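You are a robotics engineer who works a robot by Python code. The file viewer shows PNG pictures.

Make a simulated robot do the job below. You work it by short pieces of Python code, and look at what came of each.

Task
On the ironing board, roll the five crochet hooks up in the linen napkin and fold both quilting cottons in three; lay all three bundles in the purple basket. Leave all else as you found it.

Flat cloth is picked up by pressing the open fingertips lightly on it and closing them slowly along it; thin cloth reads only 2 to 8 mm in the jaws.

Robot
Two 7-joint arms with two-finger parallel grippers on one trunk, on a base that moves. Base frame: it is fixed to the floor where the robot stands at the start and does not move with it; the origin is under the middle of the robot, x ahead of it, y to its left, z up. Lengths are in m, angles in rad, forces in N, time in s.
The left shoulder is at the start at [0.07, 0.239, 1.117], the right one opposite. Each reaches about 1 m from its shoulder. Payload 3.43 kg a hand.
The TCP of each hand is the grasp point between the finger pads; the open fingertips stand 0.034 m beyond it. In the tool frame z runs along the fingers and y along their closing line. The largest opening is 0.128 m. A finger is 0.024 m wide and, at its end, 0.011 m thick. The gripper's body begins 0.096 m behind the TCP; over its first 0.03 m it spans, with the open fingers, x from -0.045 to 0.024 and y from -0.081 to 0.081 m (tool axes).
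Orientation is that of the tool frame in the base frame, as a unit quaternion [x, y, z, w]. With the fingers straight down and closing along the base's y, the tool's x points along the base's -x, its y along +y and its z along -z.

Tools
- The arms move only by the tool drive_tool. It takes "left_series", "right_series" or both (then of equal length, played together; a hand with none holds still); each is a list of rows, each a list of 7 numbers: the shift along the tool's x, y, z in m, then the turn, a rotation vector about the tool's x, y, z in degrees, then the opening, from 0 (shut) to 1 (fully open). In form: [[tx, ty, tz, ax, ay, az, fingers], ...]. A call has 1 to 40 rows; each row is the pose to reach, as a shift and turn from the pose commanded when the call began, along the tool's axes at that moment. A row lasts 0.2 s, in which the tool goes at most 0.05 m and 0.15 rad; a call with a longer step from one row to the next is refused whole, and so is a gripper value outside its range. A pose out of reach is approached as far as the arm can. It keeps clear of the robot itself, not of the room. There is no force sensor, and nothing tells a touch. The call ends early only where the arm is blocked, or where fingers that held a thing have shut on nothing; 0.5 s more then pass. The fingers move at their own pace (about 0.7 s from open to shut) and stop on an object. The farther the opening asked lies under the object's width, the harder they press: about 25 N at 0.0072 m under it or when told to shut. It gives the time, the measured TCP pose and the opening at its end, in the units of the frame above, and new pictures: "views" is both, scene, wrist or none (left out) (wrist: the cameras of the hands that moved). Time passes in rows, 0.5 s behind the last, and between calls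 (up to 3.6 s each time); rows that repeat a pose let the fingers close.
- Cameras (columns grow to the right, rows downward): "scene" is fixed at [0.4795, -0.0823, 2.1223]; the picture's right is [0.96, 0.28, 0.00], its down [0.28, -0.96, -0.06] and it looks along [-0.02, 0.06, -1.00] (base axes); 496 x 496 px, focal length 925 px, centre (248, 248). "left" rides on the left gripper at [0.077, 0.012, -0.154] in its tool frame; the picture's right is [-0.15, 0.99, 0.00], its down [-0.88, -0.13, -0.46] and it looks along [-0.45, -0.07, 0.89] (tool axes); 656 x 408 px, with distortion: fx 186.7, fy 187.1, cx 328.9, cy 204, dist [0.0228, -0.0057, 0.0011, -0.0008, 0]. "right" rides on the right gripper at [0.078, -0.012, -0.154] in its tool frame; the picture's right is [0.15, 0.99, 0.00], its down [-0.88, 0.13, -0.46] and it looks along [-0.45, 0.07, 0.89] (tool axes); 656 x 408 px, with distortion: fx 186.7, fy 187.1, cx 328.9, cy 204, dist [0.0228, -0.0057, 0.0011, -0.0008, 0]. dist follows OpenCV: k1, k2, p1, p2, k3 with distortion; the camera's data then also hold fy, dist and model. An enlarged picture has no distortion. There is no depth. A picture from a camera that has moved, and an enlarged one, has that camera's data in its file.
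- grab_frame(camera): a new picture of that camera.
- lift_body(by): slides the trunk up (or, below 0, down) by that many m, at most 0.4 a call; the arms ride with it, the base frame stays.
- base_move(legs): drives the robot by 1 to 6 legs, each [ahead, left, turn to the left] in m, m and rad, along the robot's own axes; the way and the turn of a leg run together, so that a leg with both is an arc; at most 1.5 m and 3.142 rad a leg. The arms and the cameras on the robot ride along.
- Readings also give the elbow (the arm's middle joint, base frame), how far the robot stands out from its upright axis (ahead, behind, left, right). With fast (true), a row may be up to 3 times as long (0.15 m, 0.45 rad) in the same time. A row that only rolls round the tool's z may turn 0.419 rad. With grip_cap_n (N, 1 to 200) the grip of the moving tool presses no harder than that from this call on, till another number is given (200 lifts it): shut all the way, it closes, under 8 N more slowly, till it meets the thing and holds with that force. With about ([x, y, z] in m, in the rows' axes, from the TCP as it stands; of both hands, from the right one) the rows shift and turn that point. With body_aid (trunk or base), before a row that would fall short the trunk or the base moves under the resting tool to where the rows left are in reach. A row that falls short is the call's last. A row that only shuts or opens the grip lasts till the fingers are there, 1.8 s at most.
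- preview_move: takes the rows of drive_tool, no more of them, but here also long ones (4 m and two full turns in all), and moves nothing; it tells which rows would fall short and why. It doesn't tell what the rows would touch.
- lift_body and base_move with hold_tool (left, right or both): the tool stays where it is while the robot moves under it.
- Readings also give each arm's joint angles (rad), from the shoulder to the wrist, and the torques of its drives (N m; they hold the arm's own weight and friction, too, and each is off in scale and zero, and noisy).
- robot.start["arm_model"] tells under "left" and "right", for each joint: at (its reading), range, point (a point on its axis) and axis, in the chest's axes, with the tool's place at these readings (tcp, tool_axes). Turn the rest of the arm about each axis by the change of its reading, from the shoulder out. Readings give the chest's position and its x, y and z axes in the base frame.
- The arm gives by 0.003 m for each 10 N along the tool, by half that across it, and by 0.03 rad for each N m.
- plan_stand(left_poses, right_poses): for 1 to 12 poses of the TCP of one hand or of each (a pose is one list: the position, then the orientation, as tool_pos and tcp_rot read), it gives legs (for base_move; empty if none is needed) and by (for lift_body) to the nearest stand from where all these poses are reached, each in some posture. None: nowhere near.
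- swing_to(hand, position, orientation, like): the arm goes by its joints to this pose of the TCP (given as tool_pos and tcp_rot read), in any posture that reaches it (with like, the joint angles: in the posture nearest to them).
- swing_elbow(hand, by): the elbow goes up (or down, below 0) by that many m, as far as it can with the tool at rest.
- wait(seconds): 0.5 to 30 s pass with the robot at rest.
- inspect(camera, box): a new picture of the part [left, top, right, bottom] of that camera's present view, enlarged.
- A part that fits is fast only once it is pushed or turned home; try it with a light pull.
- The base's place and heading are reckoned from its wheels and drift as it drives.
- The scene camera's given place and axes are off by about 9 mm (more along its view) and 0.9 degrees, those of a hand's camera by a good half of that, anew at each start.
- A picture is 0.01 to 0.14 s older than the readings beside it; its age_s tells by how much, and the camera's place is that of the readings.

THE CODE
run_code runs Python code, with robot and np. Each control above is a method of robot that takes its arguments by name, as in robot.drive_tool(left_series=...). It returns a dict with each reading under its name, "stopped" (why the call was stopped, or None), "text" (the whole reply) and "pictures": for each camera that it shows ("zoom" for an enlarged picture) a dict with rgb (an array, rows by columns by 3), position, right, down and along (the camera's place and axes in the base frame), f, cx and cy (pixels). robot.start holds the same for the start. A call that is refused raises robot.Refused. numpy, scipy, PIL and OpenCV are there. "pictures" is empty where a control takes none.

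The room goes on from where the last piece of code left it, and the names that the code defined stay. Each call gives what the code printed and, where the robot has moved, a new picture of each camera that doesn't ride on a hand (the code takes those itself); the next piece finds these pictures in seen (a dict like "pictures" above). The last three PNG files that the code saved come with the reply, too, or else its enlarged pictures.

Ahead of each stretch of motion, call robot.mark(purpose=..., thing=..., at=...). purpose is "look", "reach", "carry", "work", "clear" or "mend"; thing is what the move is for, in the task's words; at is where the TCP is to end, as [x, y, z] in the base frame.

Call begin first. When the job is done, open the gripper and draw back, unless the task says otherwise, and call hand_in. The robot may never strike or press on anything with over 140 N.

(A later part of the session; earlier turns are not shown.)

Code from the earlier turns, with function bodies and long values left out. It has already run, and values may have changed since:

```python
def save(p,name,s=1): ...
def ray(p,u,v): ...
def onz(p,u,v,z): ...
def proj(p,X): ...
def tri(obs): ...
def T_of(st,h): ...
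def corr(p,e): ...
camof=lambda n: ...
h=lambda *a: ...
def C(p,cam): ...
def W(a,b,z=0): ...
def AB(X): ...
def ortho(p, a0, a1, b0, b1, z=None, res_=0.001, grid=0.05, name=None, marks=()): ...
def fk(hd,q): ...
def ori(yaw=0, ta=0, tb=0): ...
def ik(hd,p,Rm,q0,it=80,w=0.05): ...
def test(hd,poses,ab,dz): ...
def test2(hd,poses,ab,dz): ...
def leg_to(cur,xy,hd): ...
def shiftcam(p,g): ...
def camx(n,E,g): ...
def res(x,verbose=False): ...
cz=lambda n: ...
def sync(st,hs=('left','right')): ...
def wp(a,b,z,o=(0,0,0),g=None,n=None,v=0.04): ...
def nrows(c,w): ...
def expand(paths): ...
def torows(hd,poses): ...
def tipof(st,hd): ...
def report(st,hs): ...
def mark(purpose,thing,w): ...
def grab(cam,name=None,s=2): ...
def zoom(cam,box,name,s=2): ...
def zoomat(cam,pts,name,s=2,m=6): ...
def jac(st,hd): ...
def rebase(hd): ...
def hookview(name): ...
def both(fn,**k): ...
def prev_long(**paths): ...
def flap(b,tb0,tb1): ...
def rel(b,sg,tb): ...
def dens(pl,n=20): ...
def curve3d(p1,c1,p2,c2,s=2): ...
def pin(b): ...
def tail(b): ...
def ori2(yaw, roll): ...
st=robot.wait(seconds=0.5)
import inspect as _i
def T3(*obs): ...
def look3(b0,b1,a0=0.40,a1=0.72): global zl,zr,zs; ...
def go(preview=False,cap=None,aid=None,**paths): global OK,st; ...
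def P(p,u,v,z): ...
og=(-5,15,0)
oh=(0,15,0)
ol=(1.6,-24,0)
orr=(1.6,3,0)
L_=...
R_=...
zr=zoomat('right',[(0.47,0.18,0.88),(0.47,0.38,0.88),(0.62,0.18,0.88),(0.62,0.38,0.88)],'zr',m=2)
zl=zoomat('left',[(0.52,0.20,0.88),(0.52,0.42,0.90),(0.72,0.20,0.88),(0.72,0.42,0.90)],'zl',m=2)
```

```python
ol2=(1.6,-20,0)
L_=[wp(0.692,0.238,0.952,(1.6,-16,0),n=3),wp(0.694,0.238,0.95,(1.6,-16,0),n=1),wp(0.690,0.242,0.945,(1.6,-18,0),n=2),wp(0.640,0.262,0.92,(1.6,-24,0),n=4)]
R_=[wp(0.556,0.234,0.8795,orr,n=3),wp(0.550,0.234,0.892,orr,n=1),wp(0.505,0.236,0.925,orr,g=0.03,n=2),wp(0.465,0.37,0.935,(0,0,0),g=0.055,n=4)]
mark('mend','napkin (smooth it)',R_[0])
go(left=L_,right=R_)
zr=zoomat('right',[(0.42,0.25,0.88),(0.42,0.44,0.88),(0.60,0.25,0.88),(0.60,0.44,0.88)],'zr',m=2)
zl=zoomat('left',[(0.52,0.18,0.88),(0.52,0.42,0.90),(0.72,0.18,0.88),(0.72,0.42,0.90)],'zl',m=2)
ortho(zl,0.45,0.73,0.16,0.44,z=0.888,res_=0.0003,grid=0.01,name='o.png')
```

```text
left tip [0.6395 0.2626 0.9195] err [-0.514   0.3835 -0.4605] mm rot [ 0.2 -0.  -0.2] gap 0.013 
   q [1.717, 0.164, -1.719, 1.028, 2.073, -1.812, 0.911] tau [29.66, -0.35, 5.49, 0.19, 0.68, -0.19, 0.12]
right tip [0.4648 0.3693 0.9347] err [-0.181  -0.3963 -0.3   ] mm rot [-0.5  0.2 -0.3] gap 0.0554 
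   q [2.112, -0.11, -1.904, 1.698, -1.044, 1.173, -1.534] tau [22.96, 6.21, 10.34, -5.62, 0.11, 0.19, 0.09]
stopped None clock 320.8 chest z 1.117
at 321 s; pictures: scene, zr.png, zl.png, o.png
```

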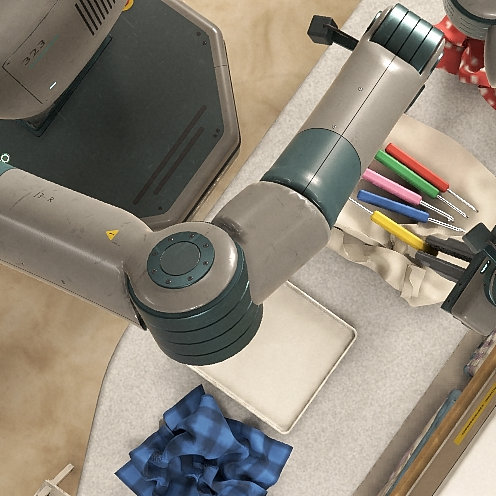

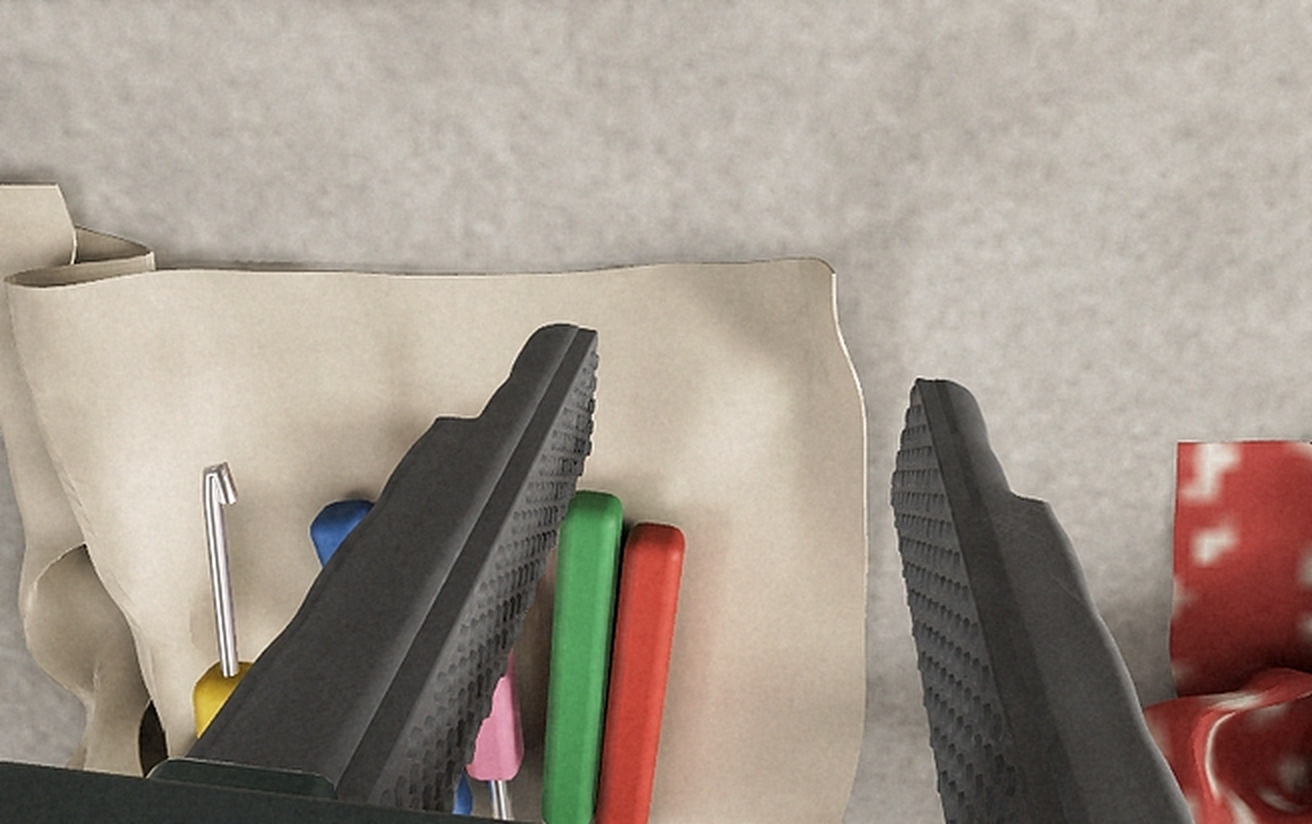

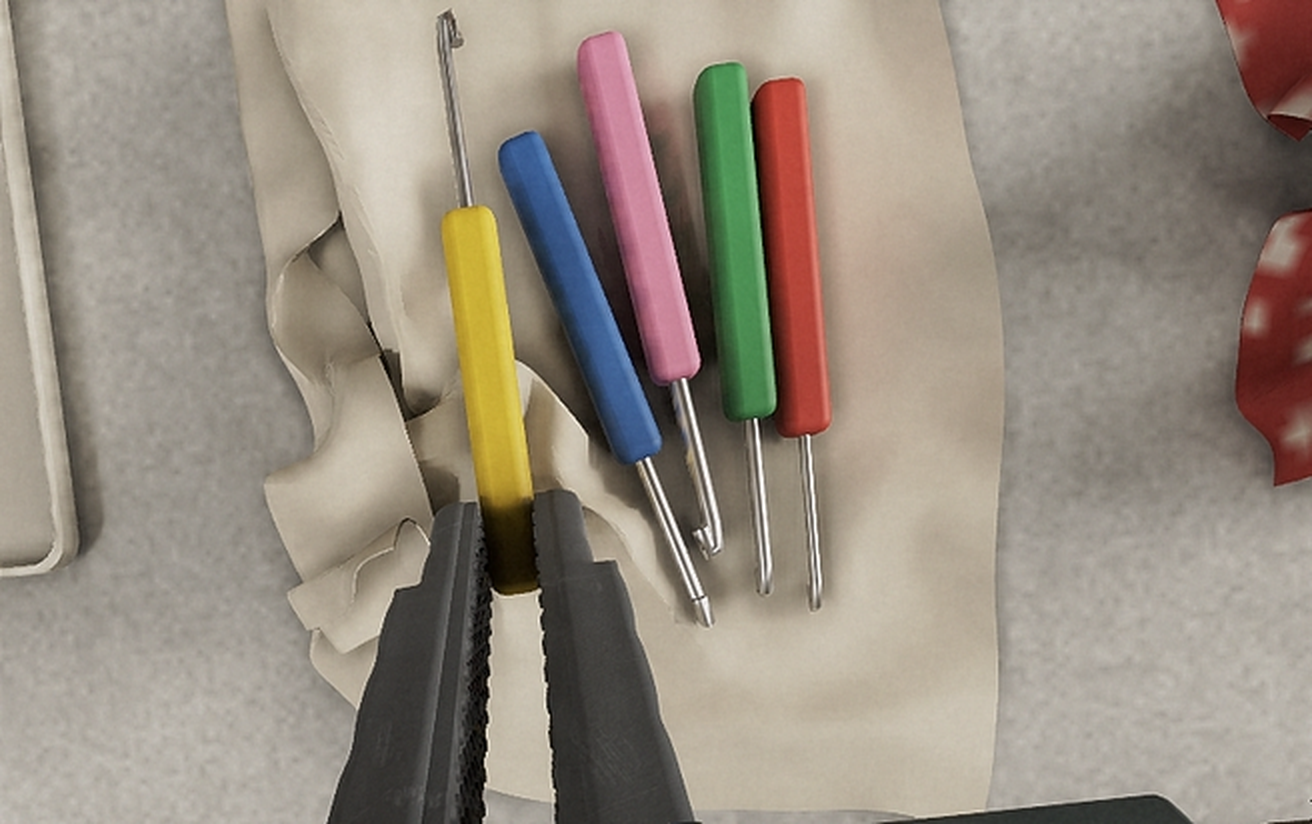

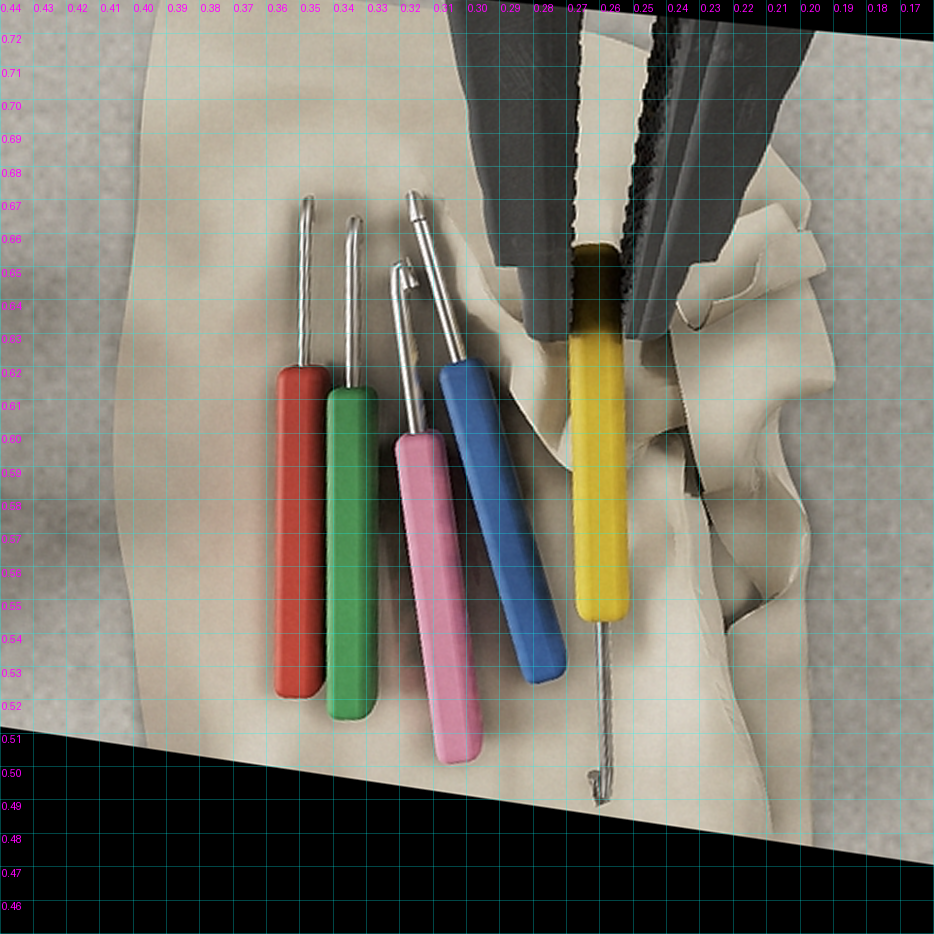

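```python
oy=(9,-24,0)
zr_a,zl_a=zr,zl
L_=[wp(0.628,0.274,0.899,oy,n=3),wp(0.628,0.274,0.898,oy,g=0.026,n=2),wp(0.640,0.276,0.925,oy,g=0.03,n=2),wp(0.700,0.385,0.935,(-90,0,0),g=0.055,n=4)]
mark('mend','yellow crochet hook (lay it beside the blue one)',L_[0])
go(left=L_)
zl=zoomat('left',[(0.50,0.18,0.88),(0.50,0.44,0.90),(0.76,0.18,0.88),(0.76,0.44,0.90)],'zl',m=2)
ortho(zl,0.45,0.77,0.16,0.46,z=0.881,res_=0.0004,grid=0.01,name='o.png')
zs=zoomat('scene',[(0.48,0.22,0.88),(0.48,0.38,0.88),(0.68,0.22,0.88),(0.68,0.38,0.88)],'zs',m=2)
```

```text
left tip [0.6993 0.3862 0.9346] err [-0.6199  1.0998 -0.4   ] mm rot [ 0.2  0.1 -0.2] gap 0.0562 
   q [1.737, 0.49, -1.606, 1.391, 1.705, -1.642, -0.667] tau [28.19, -2.47, 7.19, 0.6, 0.28, -0.02, 0.17]
stopped None clock 326.0 chest z 1.1163
at 326 s; pictures: scene, zl.png, o.png, zs.png
```

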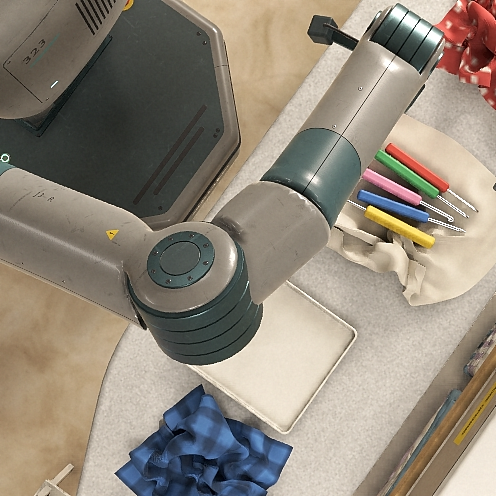

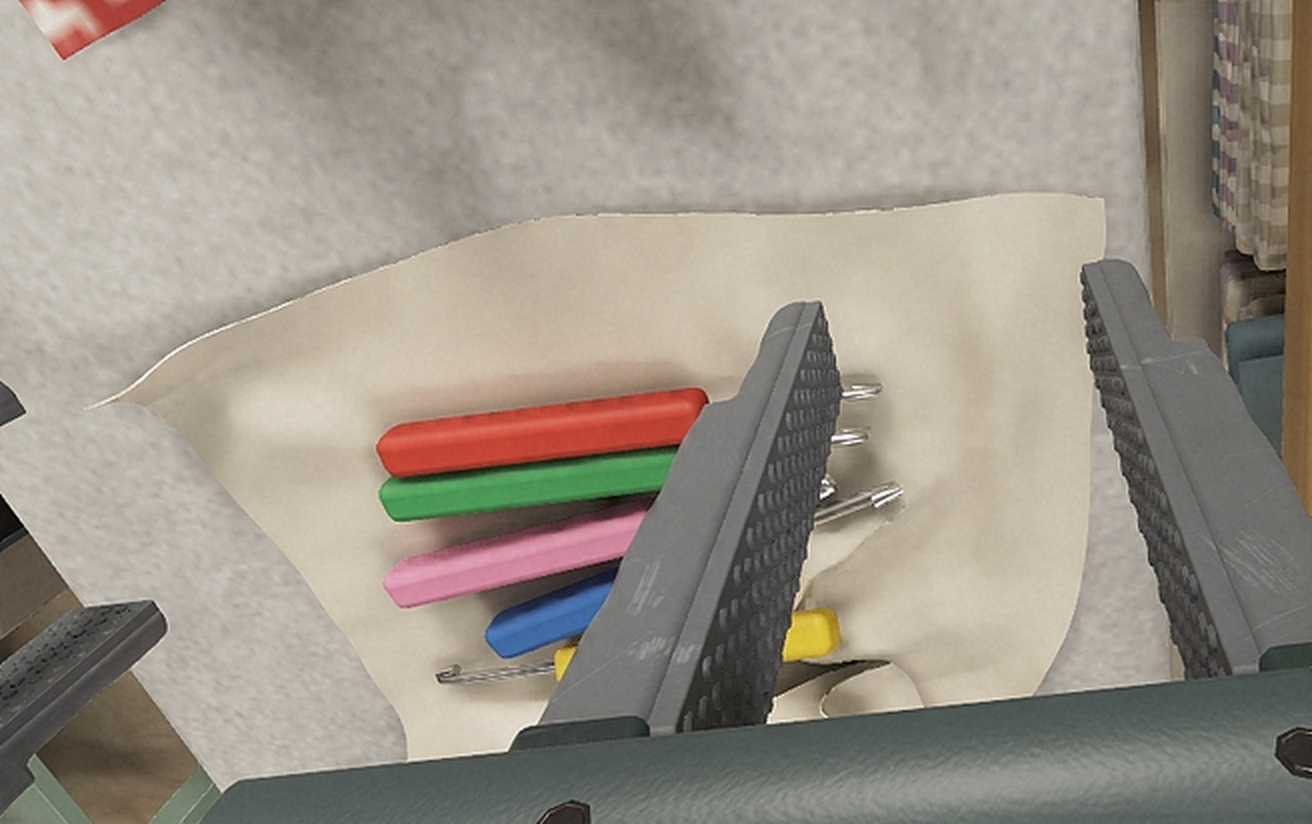

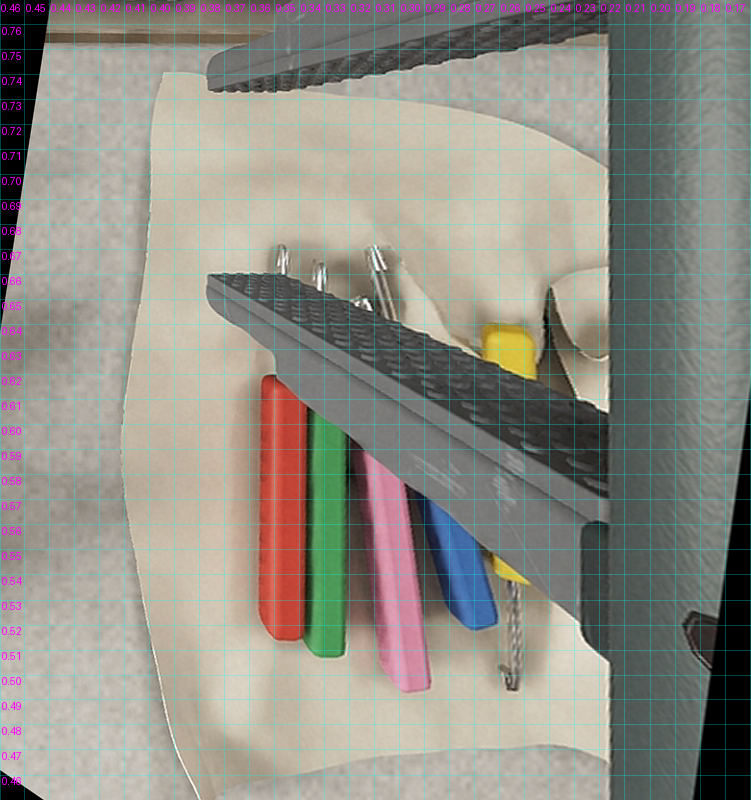

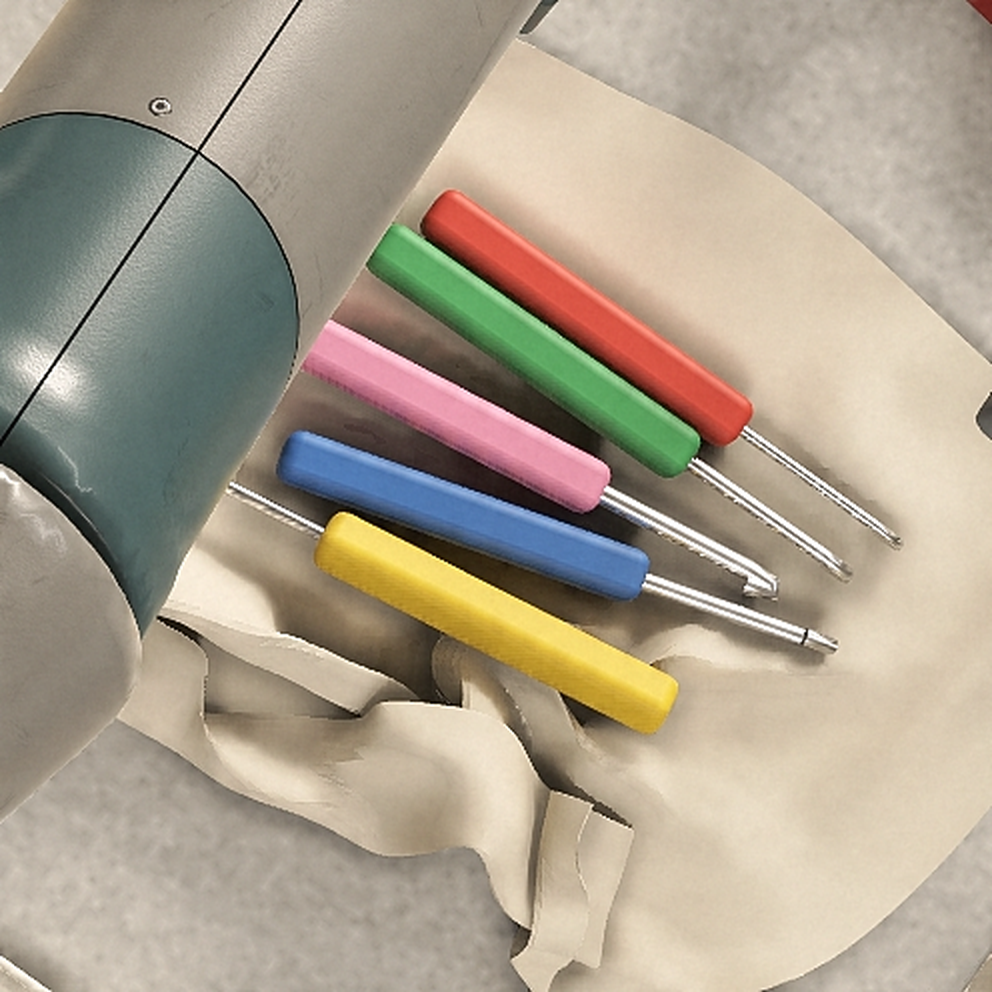

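```python
print('near corner',T3((zr_a,833,272),(zl,85,408)))
print('far corner',P(zl,1104,198,0.881))
zr=zoomat('right',[(0.43,0.33,0.88),(0.43,0.42,0.88),(0.54,0.33,0.88),(0.54,0.42,0.88)],'zr',m=2)
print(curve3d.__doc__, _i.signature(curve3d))
print('edge',[P(zl,u,v,0.885) for u,v in ((130,388),(185,345),(300,300),(520,224))])
```

```text
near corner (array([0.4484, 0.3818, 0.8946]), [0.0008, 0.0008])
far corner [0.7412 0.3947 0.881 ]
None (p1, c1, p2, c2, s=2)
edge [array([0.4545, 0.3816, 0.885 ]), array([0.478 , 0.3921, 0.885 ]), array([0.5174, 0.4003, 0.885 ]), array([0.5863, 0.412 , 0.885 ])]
at 326 s; pictures: zr.png
```

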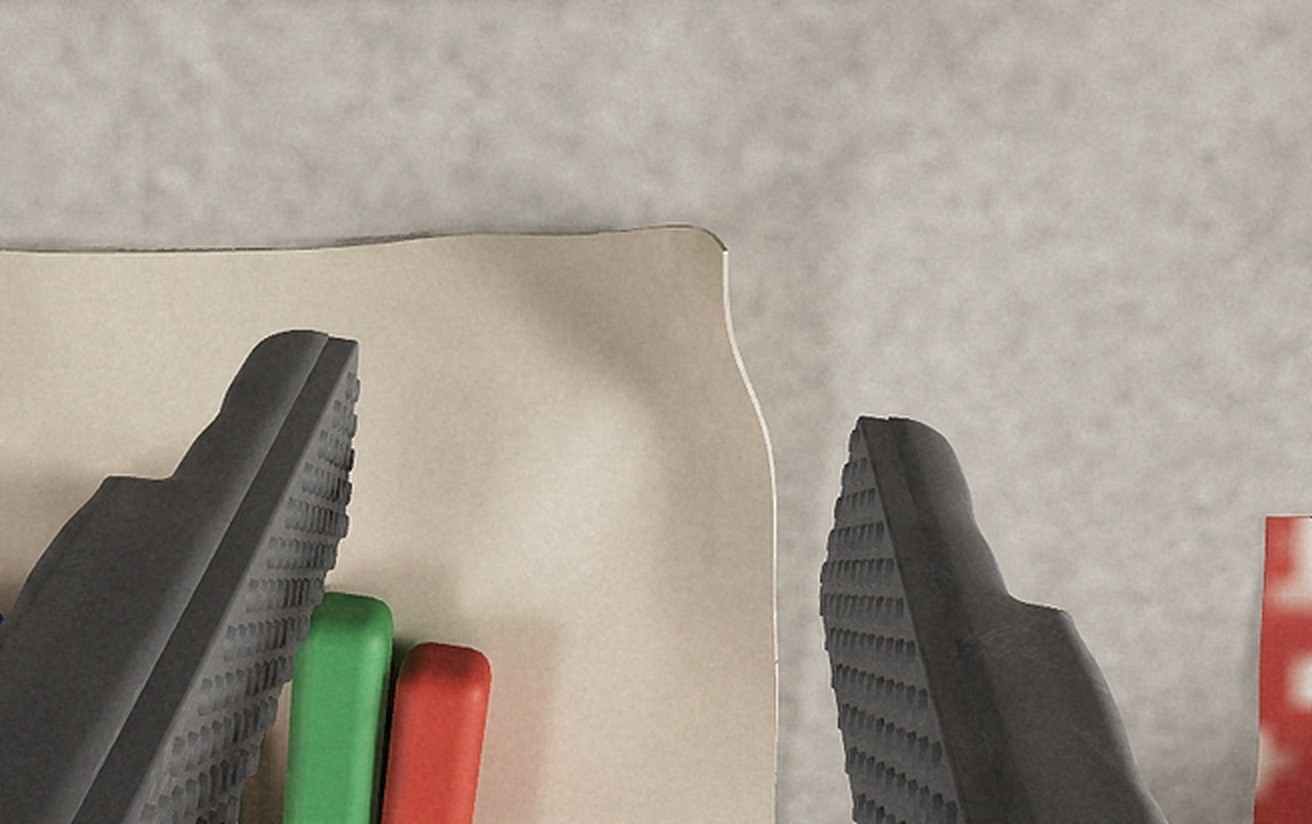

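```python
o9=(-90,0,0)
L_=[wp(0.708,0.387,0.905,o9,g=0.052,n=2),wp(0.708,0.387,0.8785,o9,g=0.052,n=2),wp(0.686,0.387,0.8785,o9,g=0.0,n=8),wp(0.686,0.387,0.8785,o9,g=0.0,n=1),wp(0.690,0.382,0.912,o9,g=0,n=2)]
R_=[wp(0.456,0.382,0.915,g=0.032,n=2),wp(0.456,0.382,0.8828,g=0.032,n=2),wp(0.456,0.382,0.8828,g=0.0,n=4),wp(0.456,0.382,0.8828,g=0.0,n=1),wp(0.456,0.380,0.915,g=0,n=2)]
mark('work','linen napkin (turn its edge over the hooks)',R_[-1])
go(left=L_,right=R_)
def look3(b0,b1,a0=0.42,a1=0.75):
    global zl,zr,zs
    zl=zoomat('left',[(0.47,b0,0.88),(0.47,b1,0.88),(a1,b0,0.88),(a1,b1,0.88)],'zl',m=2)
    zr=zoomat('right',[(a0,b0,0.88),(a0,b1,0.88),(0.62,b0,0.88),(0.62,b1,0.88)],'zr',m=2)
    zs=zoomat('scene',[(a0+.04,b0+.02,0.88),(a0+.04,b1-.02,0.88),(a1-.04,b0+.02,0.88),(a1-.04,b1-.02,0.88)],'zs',m=2)
look3(0.20,0.42)
```

```text
left tip [0.6894 0.3824 0.912 ] err [-0.4853  0.2175 -0.    ] mm rot [ 0.3  0.  -0.1] gap 0.0022 
   q [1.714, 0.503, -1.623, 1.449, 1.688, -1.606, -0.625] tau [28.37, -2.29, 6.62, 0.48, 0.12, -0.01, 0.11]
right tip [0.456  0.3797 0.9146] err [ 0.1046  0.1261 -0.4   ] mm rot [-0.6  0.3 -0.3] gap 0.0018 
   q [2.091, -0.143, -1.918, 1.703, -1.068, 1.143, -1.499] tau [24.23, 6.39, 10.7, -4.97, 0.32, 0.32, 0.05]
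stopped None clock 329.7 chest z 1.1167
at 330 s; pictures: scene, zl.png, zr.png, zs.png
```

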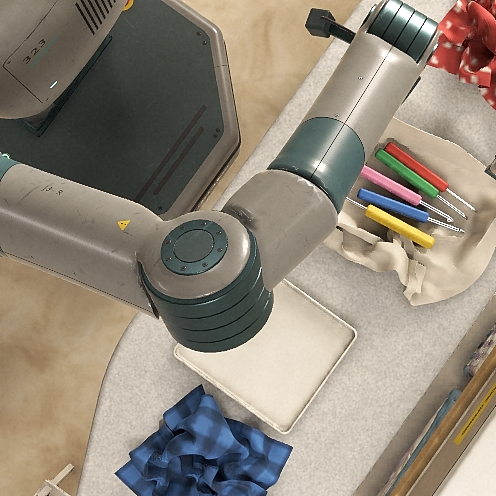

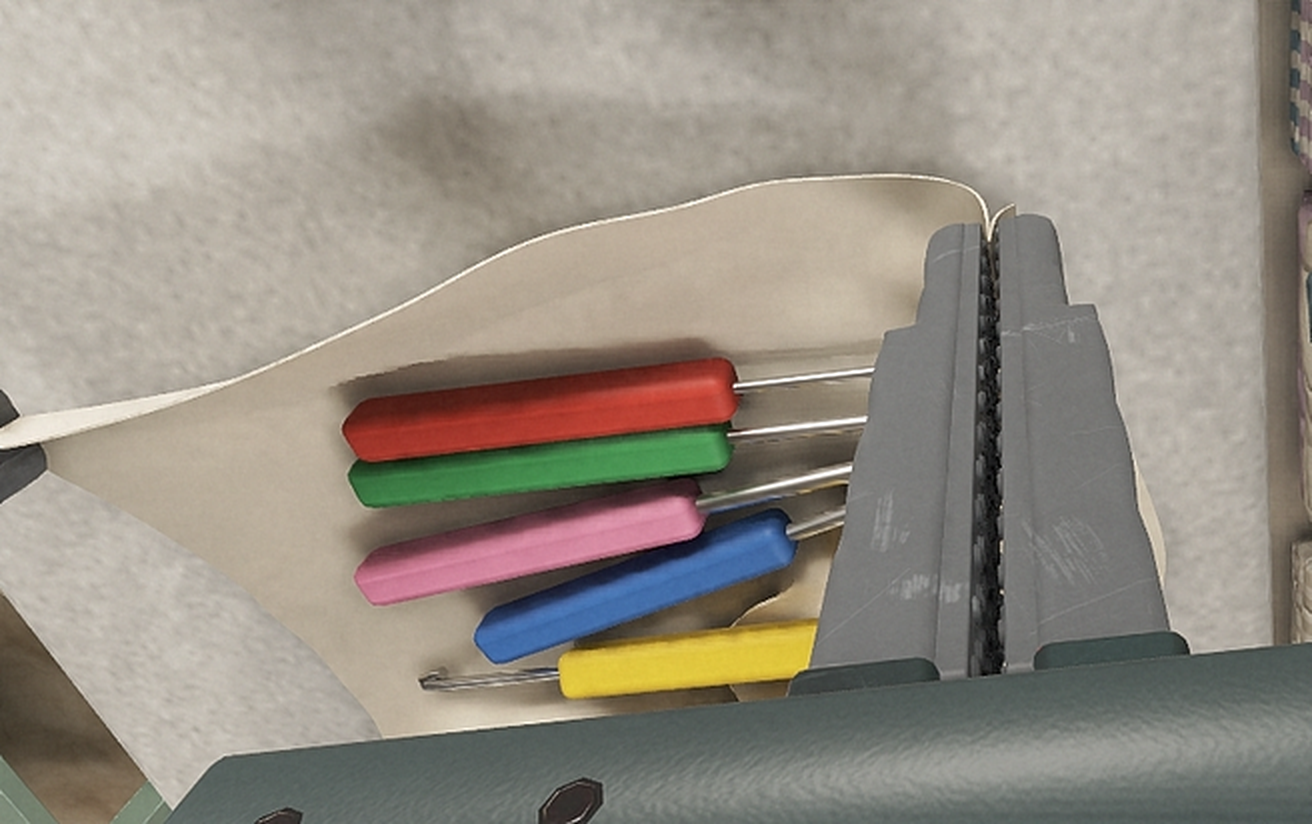

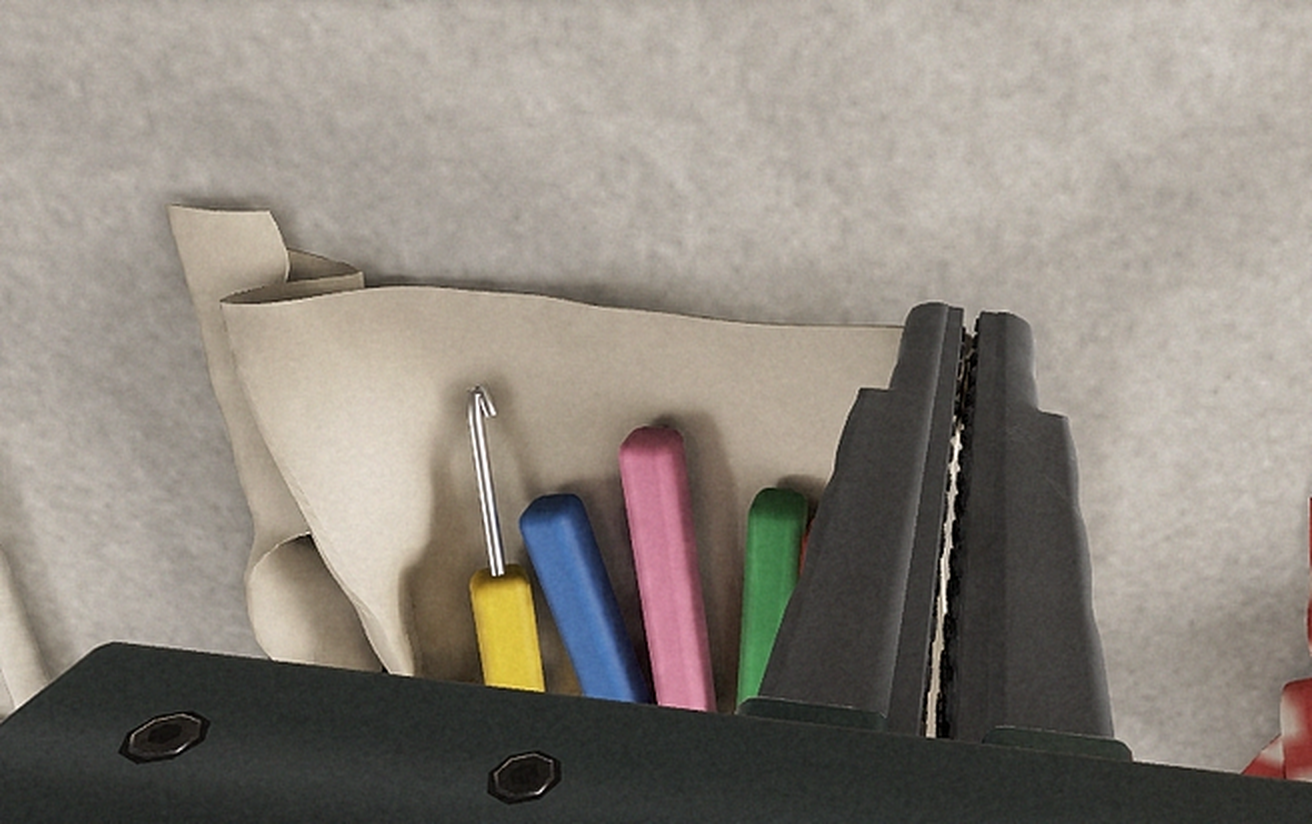

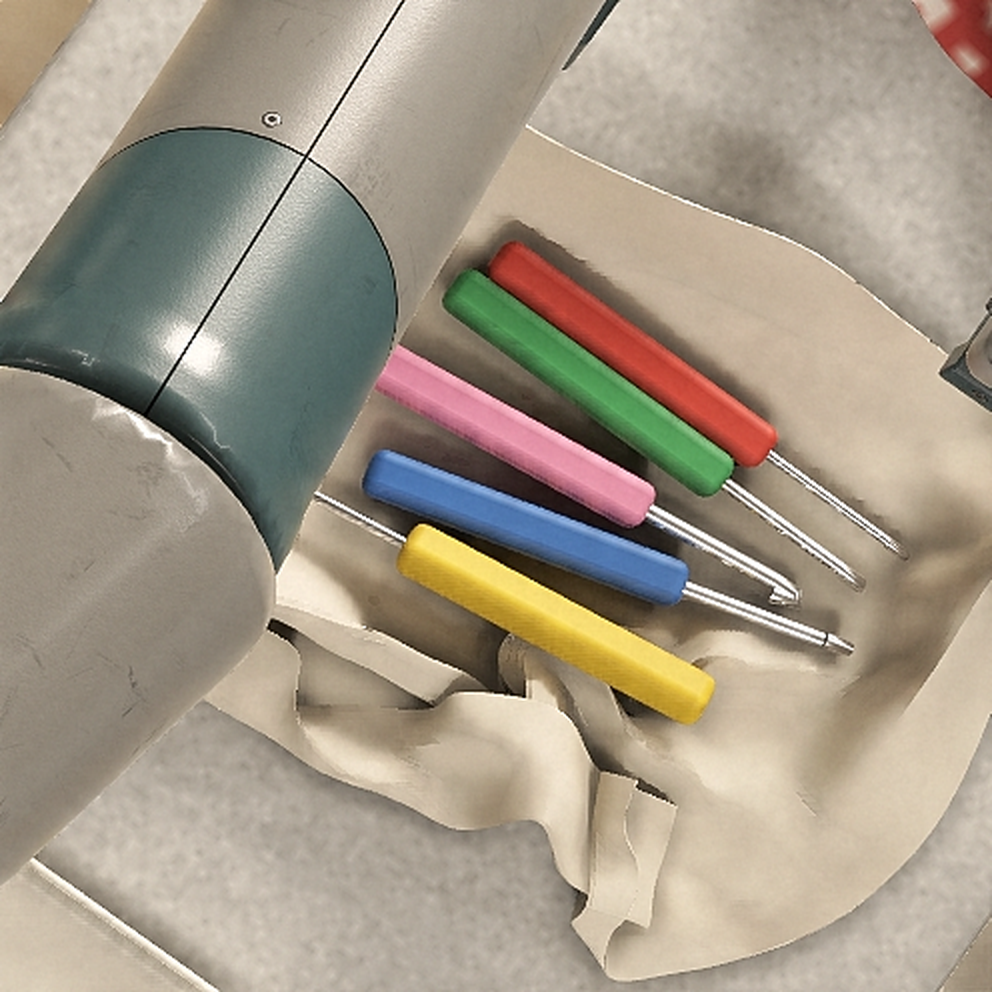

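```python
L_=[wp(0.698,0.370,0.930,o9,g=0,n=2),wp(0.699,0.338,0.957,o9,g=0,n=4),wp(0.699,0.305,0.975,o9,g=0,n=4)]
R_=[wp(0.454,0.366,0.934,g=0,n=2),wp(0.454,0.334,0.961,g=0,n=4),wp(0.454,0.300,0.979,g=0,n=4)]
mark('work','linen napkin (turn its edge over the hooks)',R_[-1])
go(left=L_,right=R_)
look3(0.18,0.36)
```

```text
left tip [0.6984 0.3048 0.9746] err [-0.5907 -0.3468 -0.4   ] mm rot [ 0.3 -0.1 -0.1] gap 0.0022 
   q [1.782, 0.328, -1.576, 1.299, 1.742, -1.688, -0.59] tau [29.36, -1.3, 6.88, -0.16, 0.12, 0.09, 0.08]
right tip [0.4539 0.2996 0.9793] err [-0.0801 -0.0649  0.3   ] mm rot [-0.5  0.2 -0.3] gap 0.0018 
   q [2.192, 0.063, -1.873, 1.864, -1.012, 1.206, -1.543] tau [23.49, 4.15, 10.29, -5.19, 0.42, 0.4, 0.07]
stopped None clock 332.5 chest z 1.1164
at 333 s; pictures: scene, zl.png, zr.png, zs.png
```

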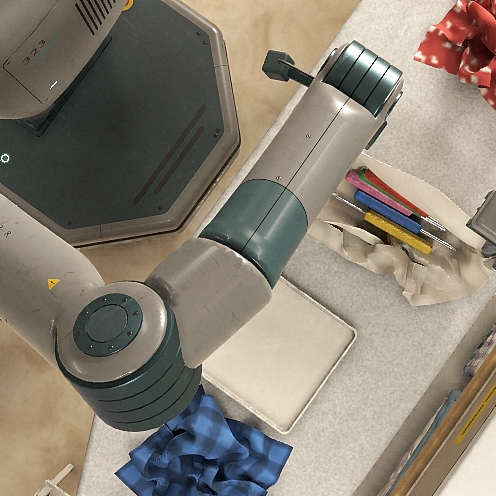

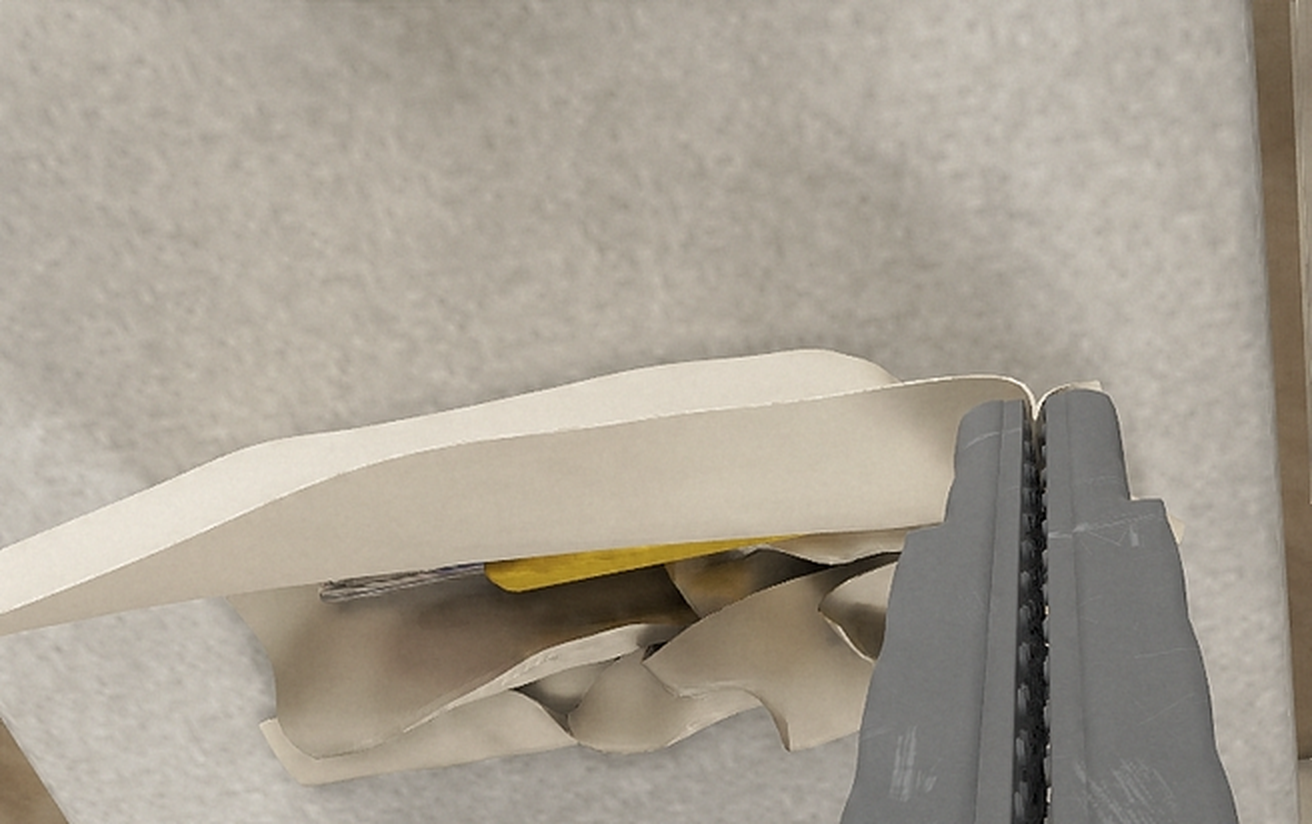

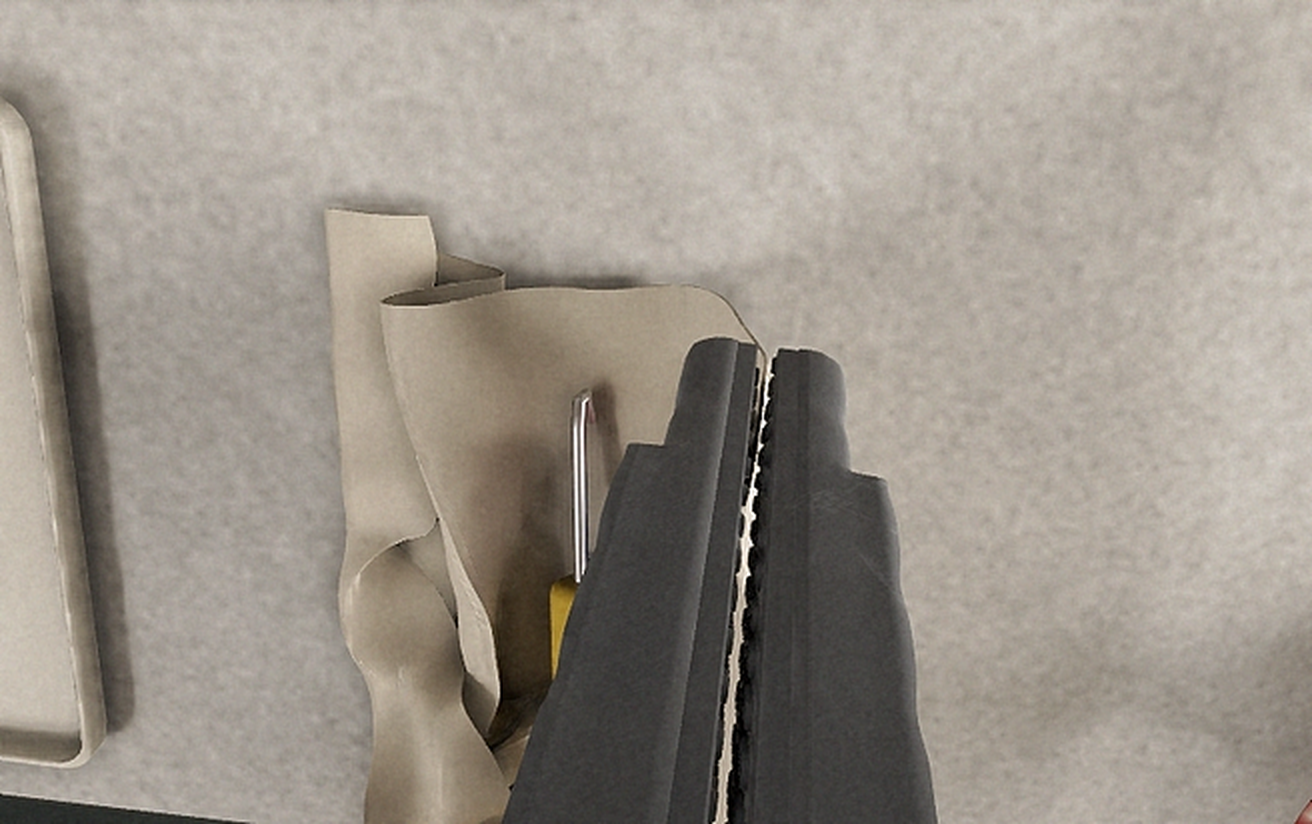

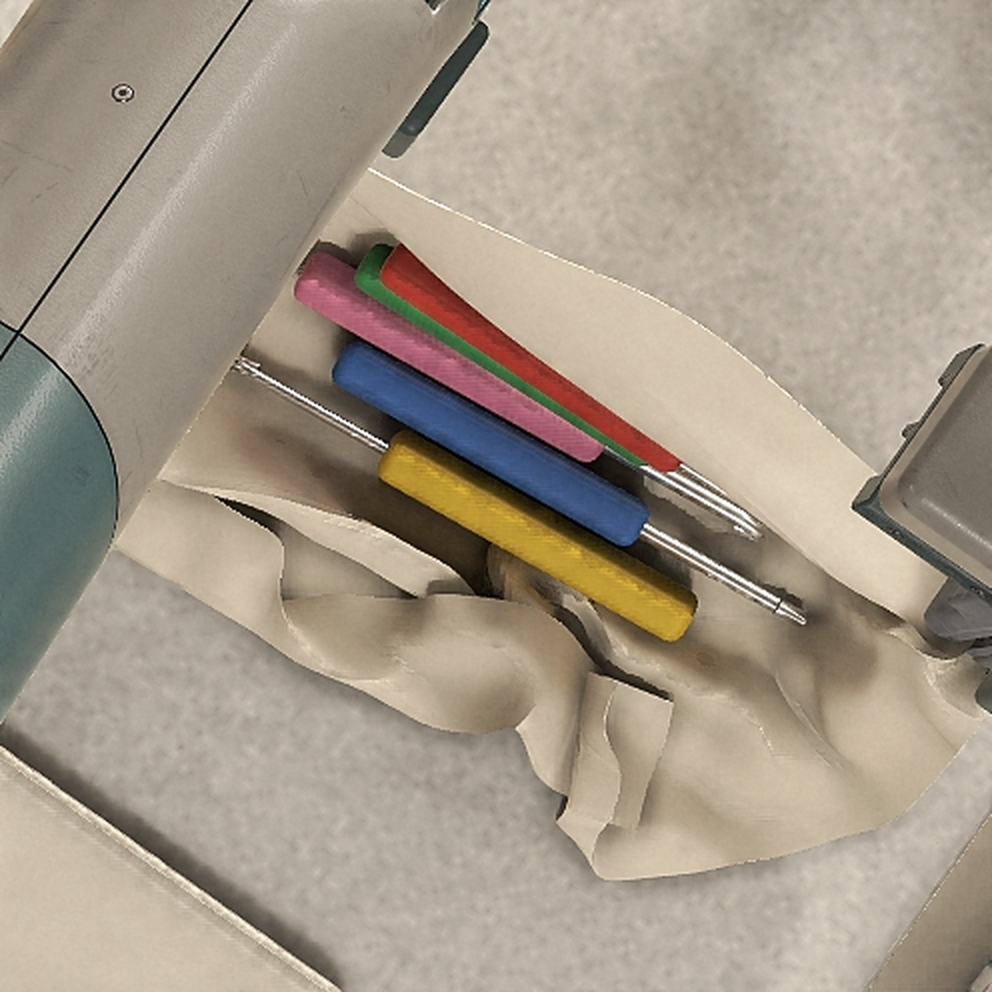

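```python
o15=(-150,0,0)
L_=[wp(0.703,0.290,0.972,o15,g=0,n=4)]
R_=[wp(0.452,0.286,0.977,g=0,n=4)]
go(left=L_,right=R_)
look3(0.18,0.36)
```

```text
left tip [0.7    0.289  0.9717] err [-2.597  -1.0358 -0.3   ] mm rot [ 0.3  0.6 -0.2] gap 0.002 
   q [1.751, 0.291, -1.532, 1.264, 1.714, -1.714, -1.634] tau [29.99, 0.96, 6.49, -1.0, -2.48, 1.25, -0.12]
right tip [0.4548 0.2858 0.9774] err [ 2.4668 -0.1582  0.4   ] mm rot [-0.3 -0.4 -0.4] gap 0.0018 
   q [2.19, 0.098, -1.881, 1.906, -1.038, 1.189, -1.532] tau [22.58, 1.76, 11.4, -2.45, 2.32, 0.28, 0.12]
stopped None clock 334.9 chest z 1.1183
at 335 s; pictures: scene, zl.png, zr.png, zs.png
```

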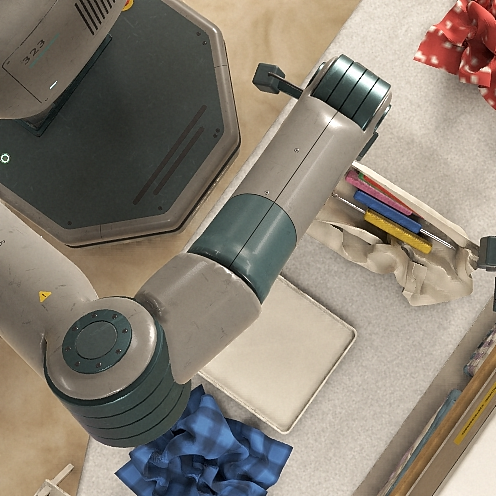

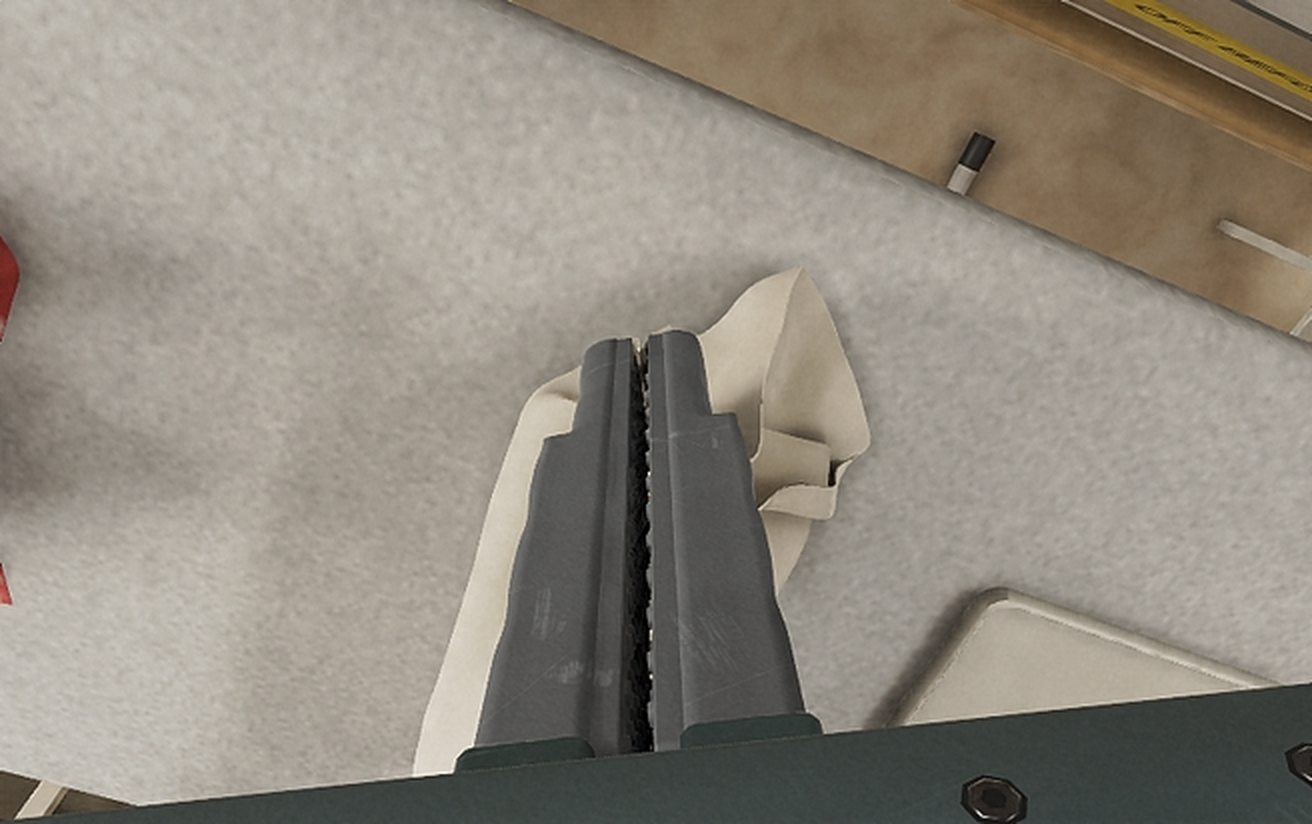

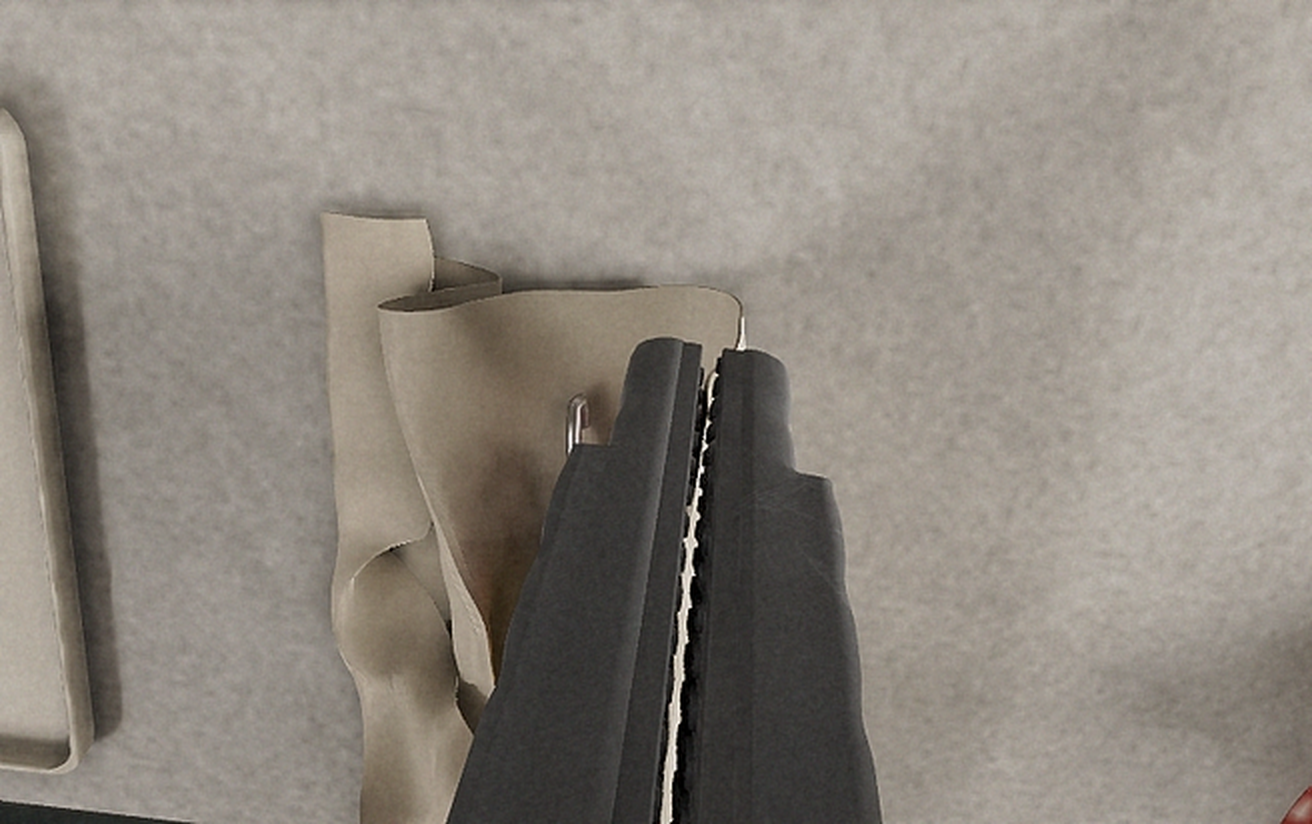

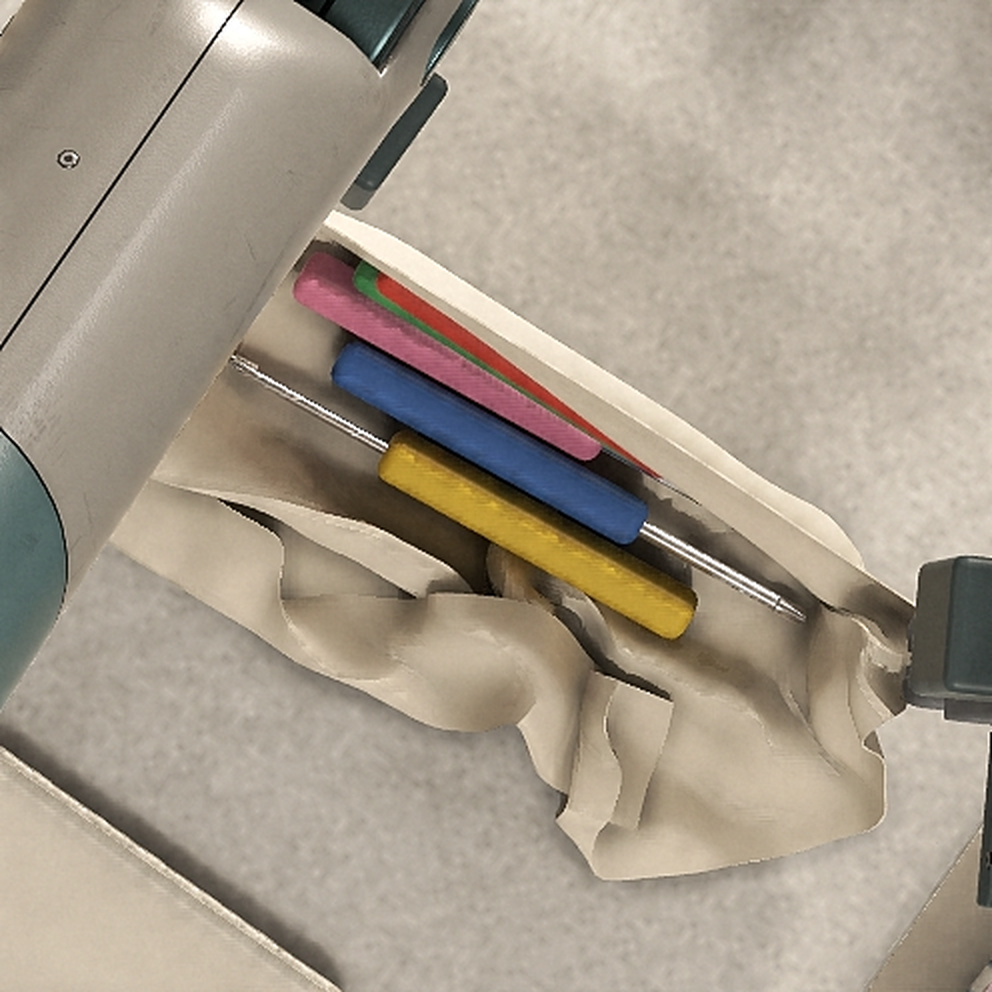

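```python
L_=[wp(0.699,0.262,0.964,o15,g=0,n=2),wp(0.699,0.238,0.938,o15,g=0,n=3),wp(0.699,0.238,0.905,o15,g=0,n=3),wp(0.699,0.256,0.889,o15,g=0,n=3)]
R_=[wp(0.455,0.256,0.966,g=0,n=2),wp(0.455,0.228,0.938,g=0,n=3),wp(0.455,0.226,0.905,g=0,n=3),wp(0.455,0.242,0.888,g=0,n=3)]
mark('work','linen napkin (turn its edge over the hooks)',R_[-1])
go(left=L_,right=R_)
look3(0.17,0.34)
```

```text
left tip [0.6968 0.2541 0.8893] err [-1.9573 -1.8934  0.3   ] mm rot [ 0.2  0.4 -0.4] gap 0.002 
   q [1.649, 0.246, -1.581, 1.288, 1.644, -1.602, -1.58] tau [29.34, 0.91, 6.53, 0.1, -1.62, 0.47, -0.11]
right tip [0.4566 0.241  0.8896] err [ 1.4752 -0.8618  1.6   ] mm rot [-0.2 -0.1 -0.3] gap 0.0018 
   q [2.098, 0.148, -2.019, 2.04, -1.222, 1.051, -1.461] tau [22.6, 0.69, 9.88, -2.24, 1.25, 0.12, 0.11]
stopped None clock 337.6 chest z 1.1167
at 338 s; pictures: scene, zl.png, zr.png, zs.png
```

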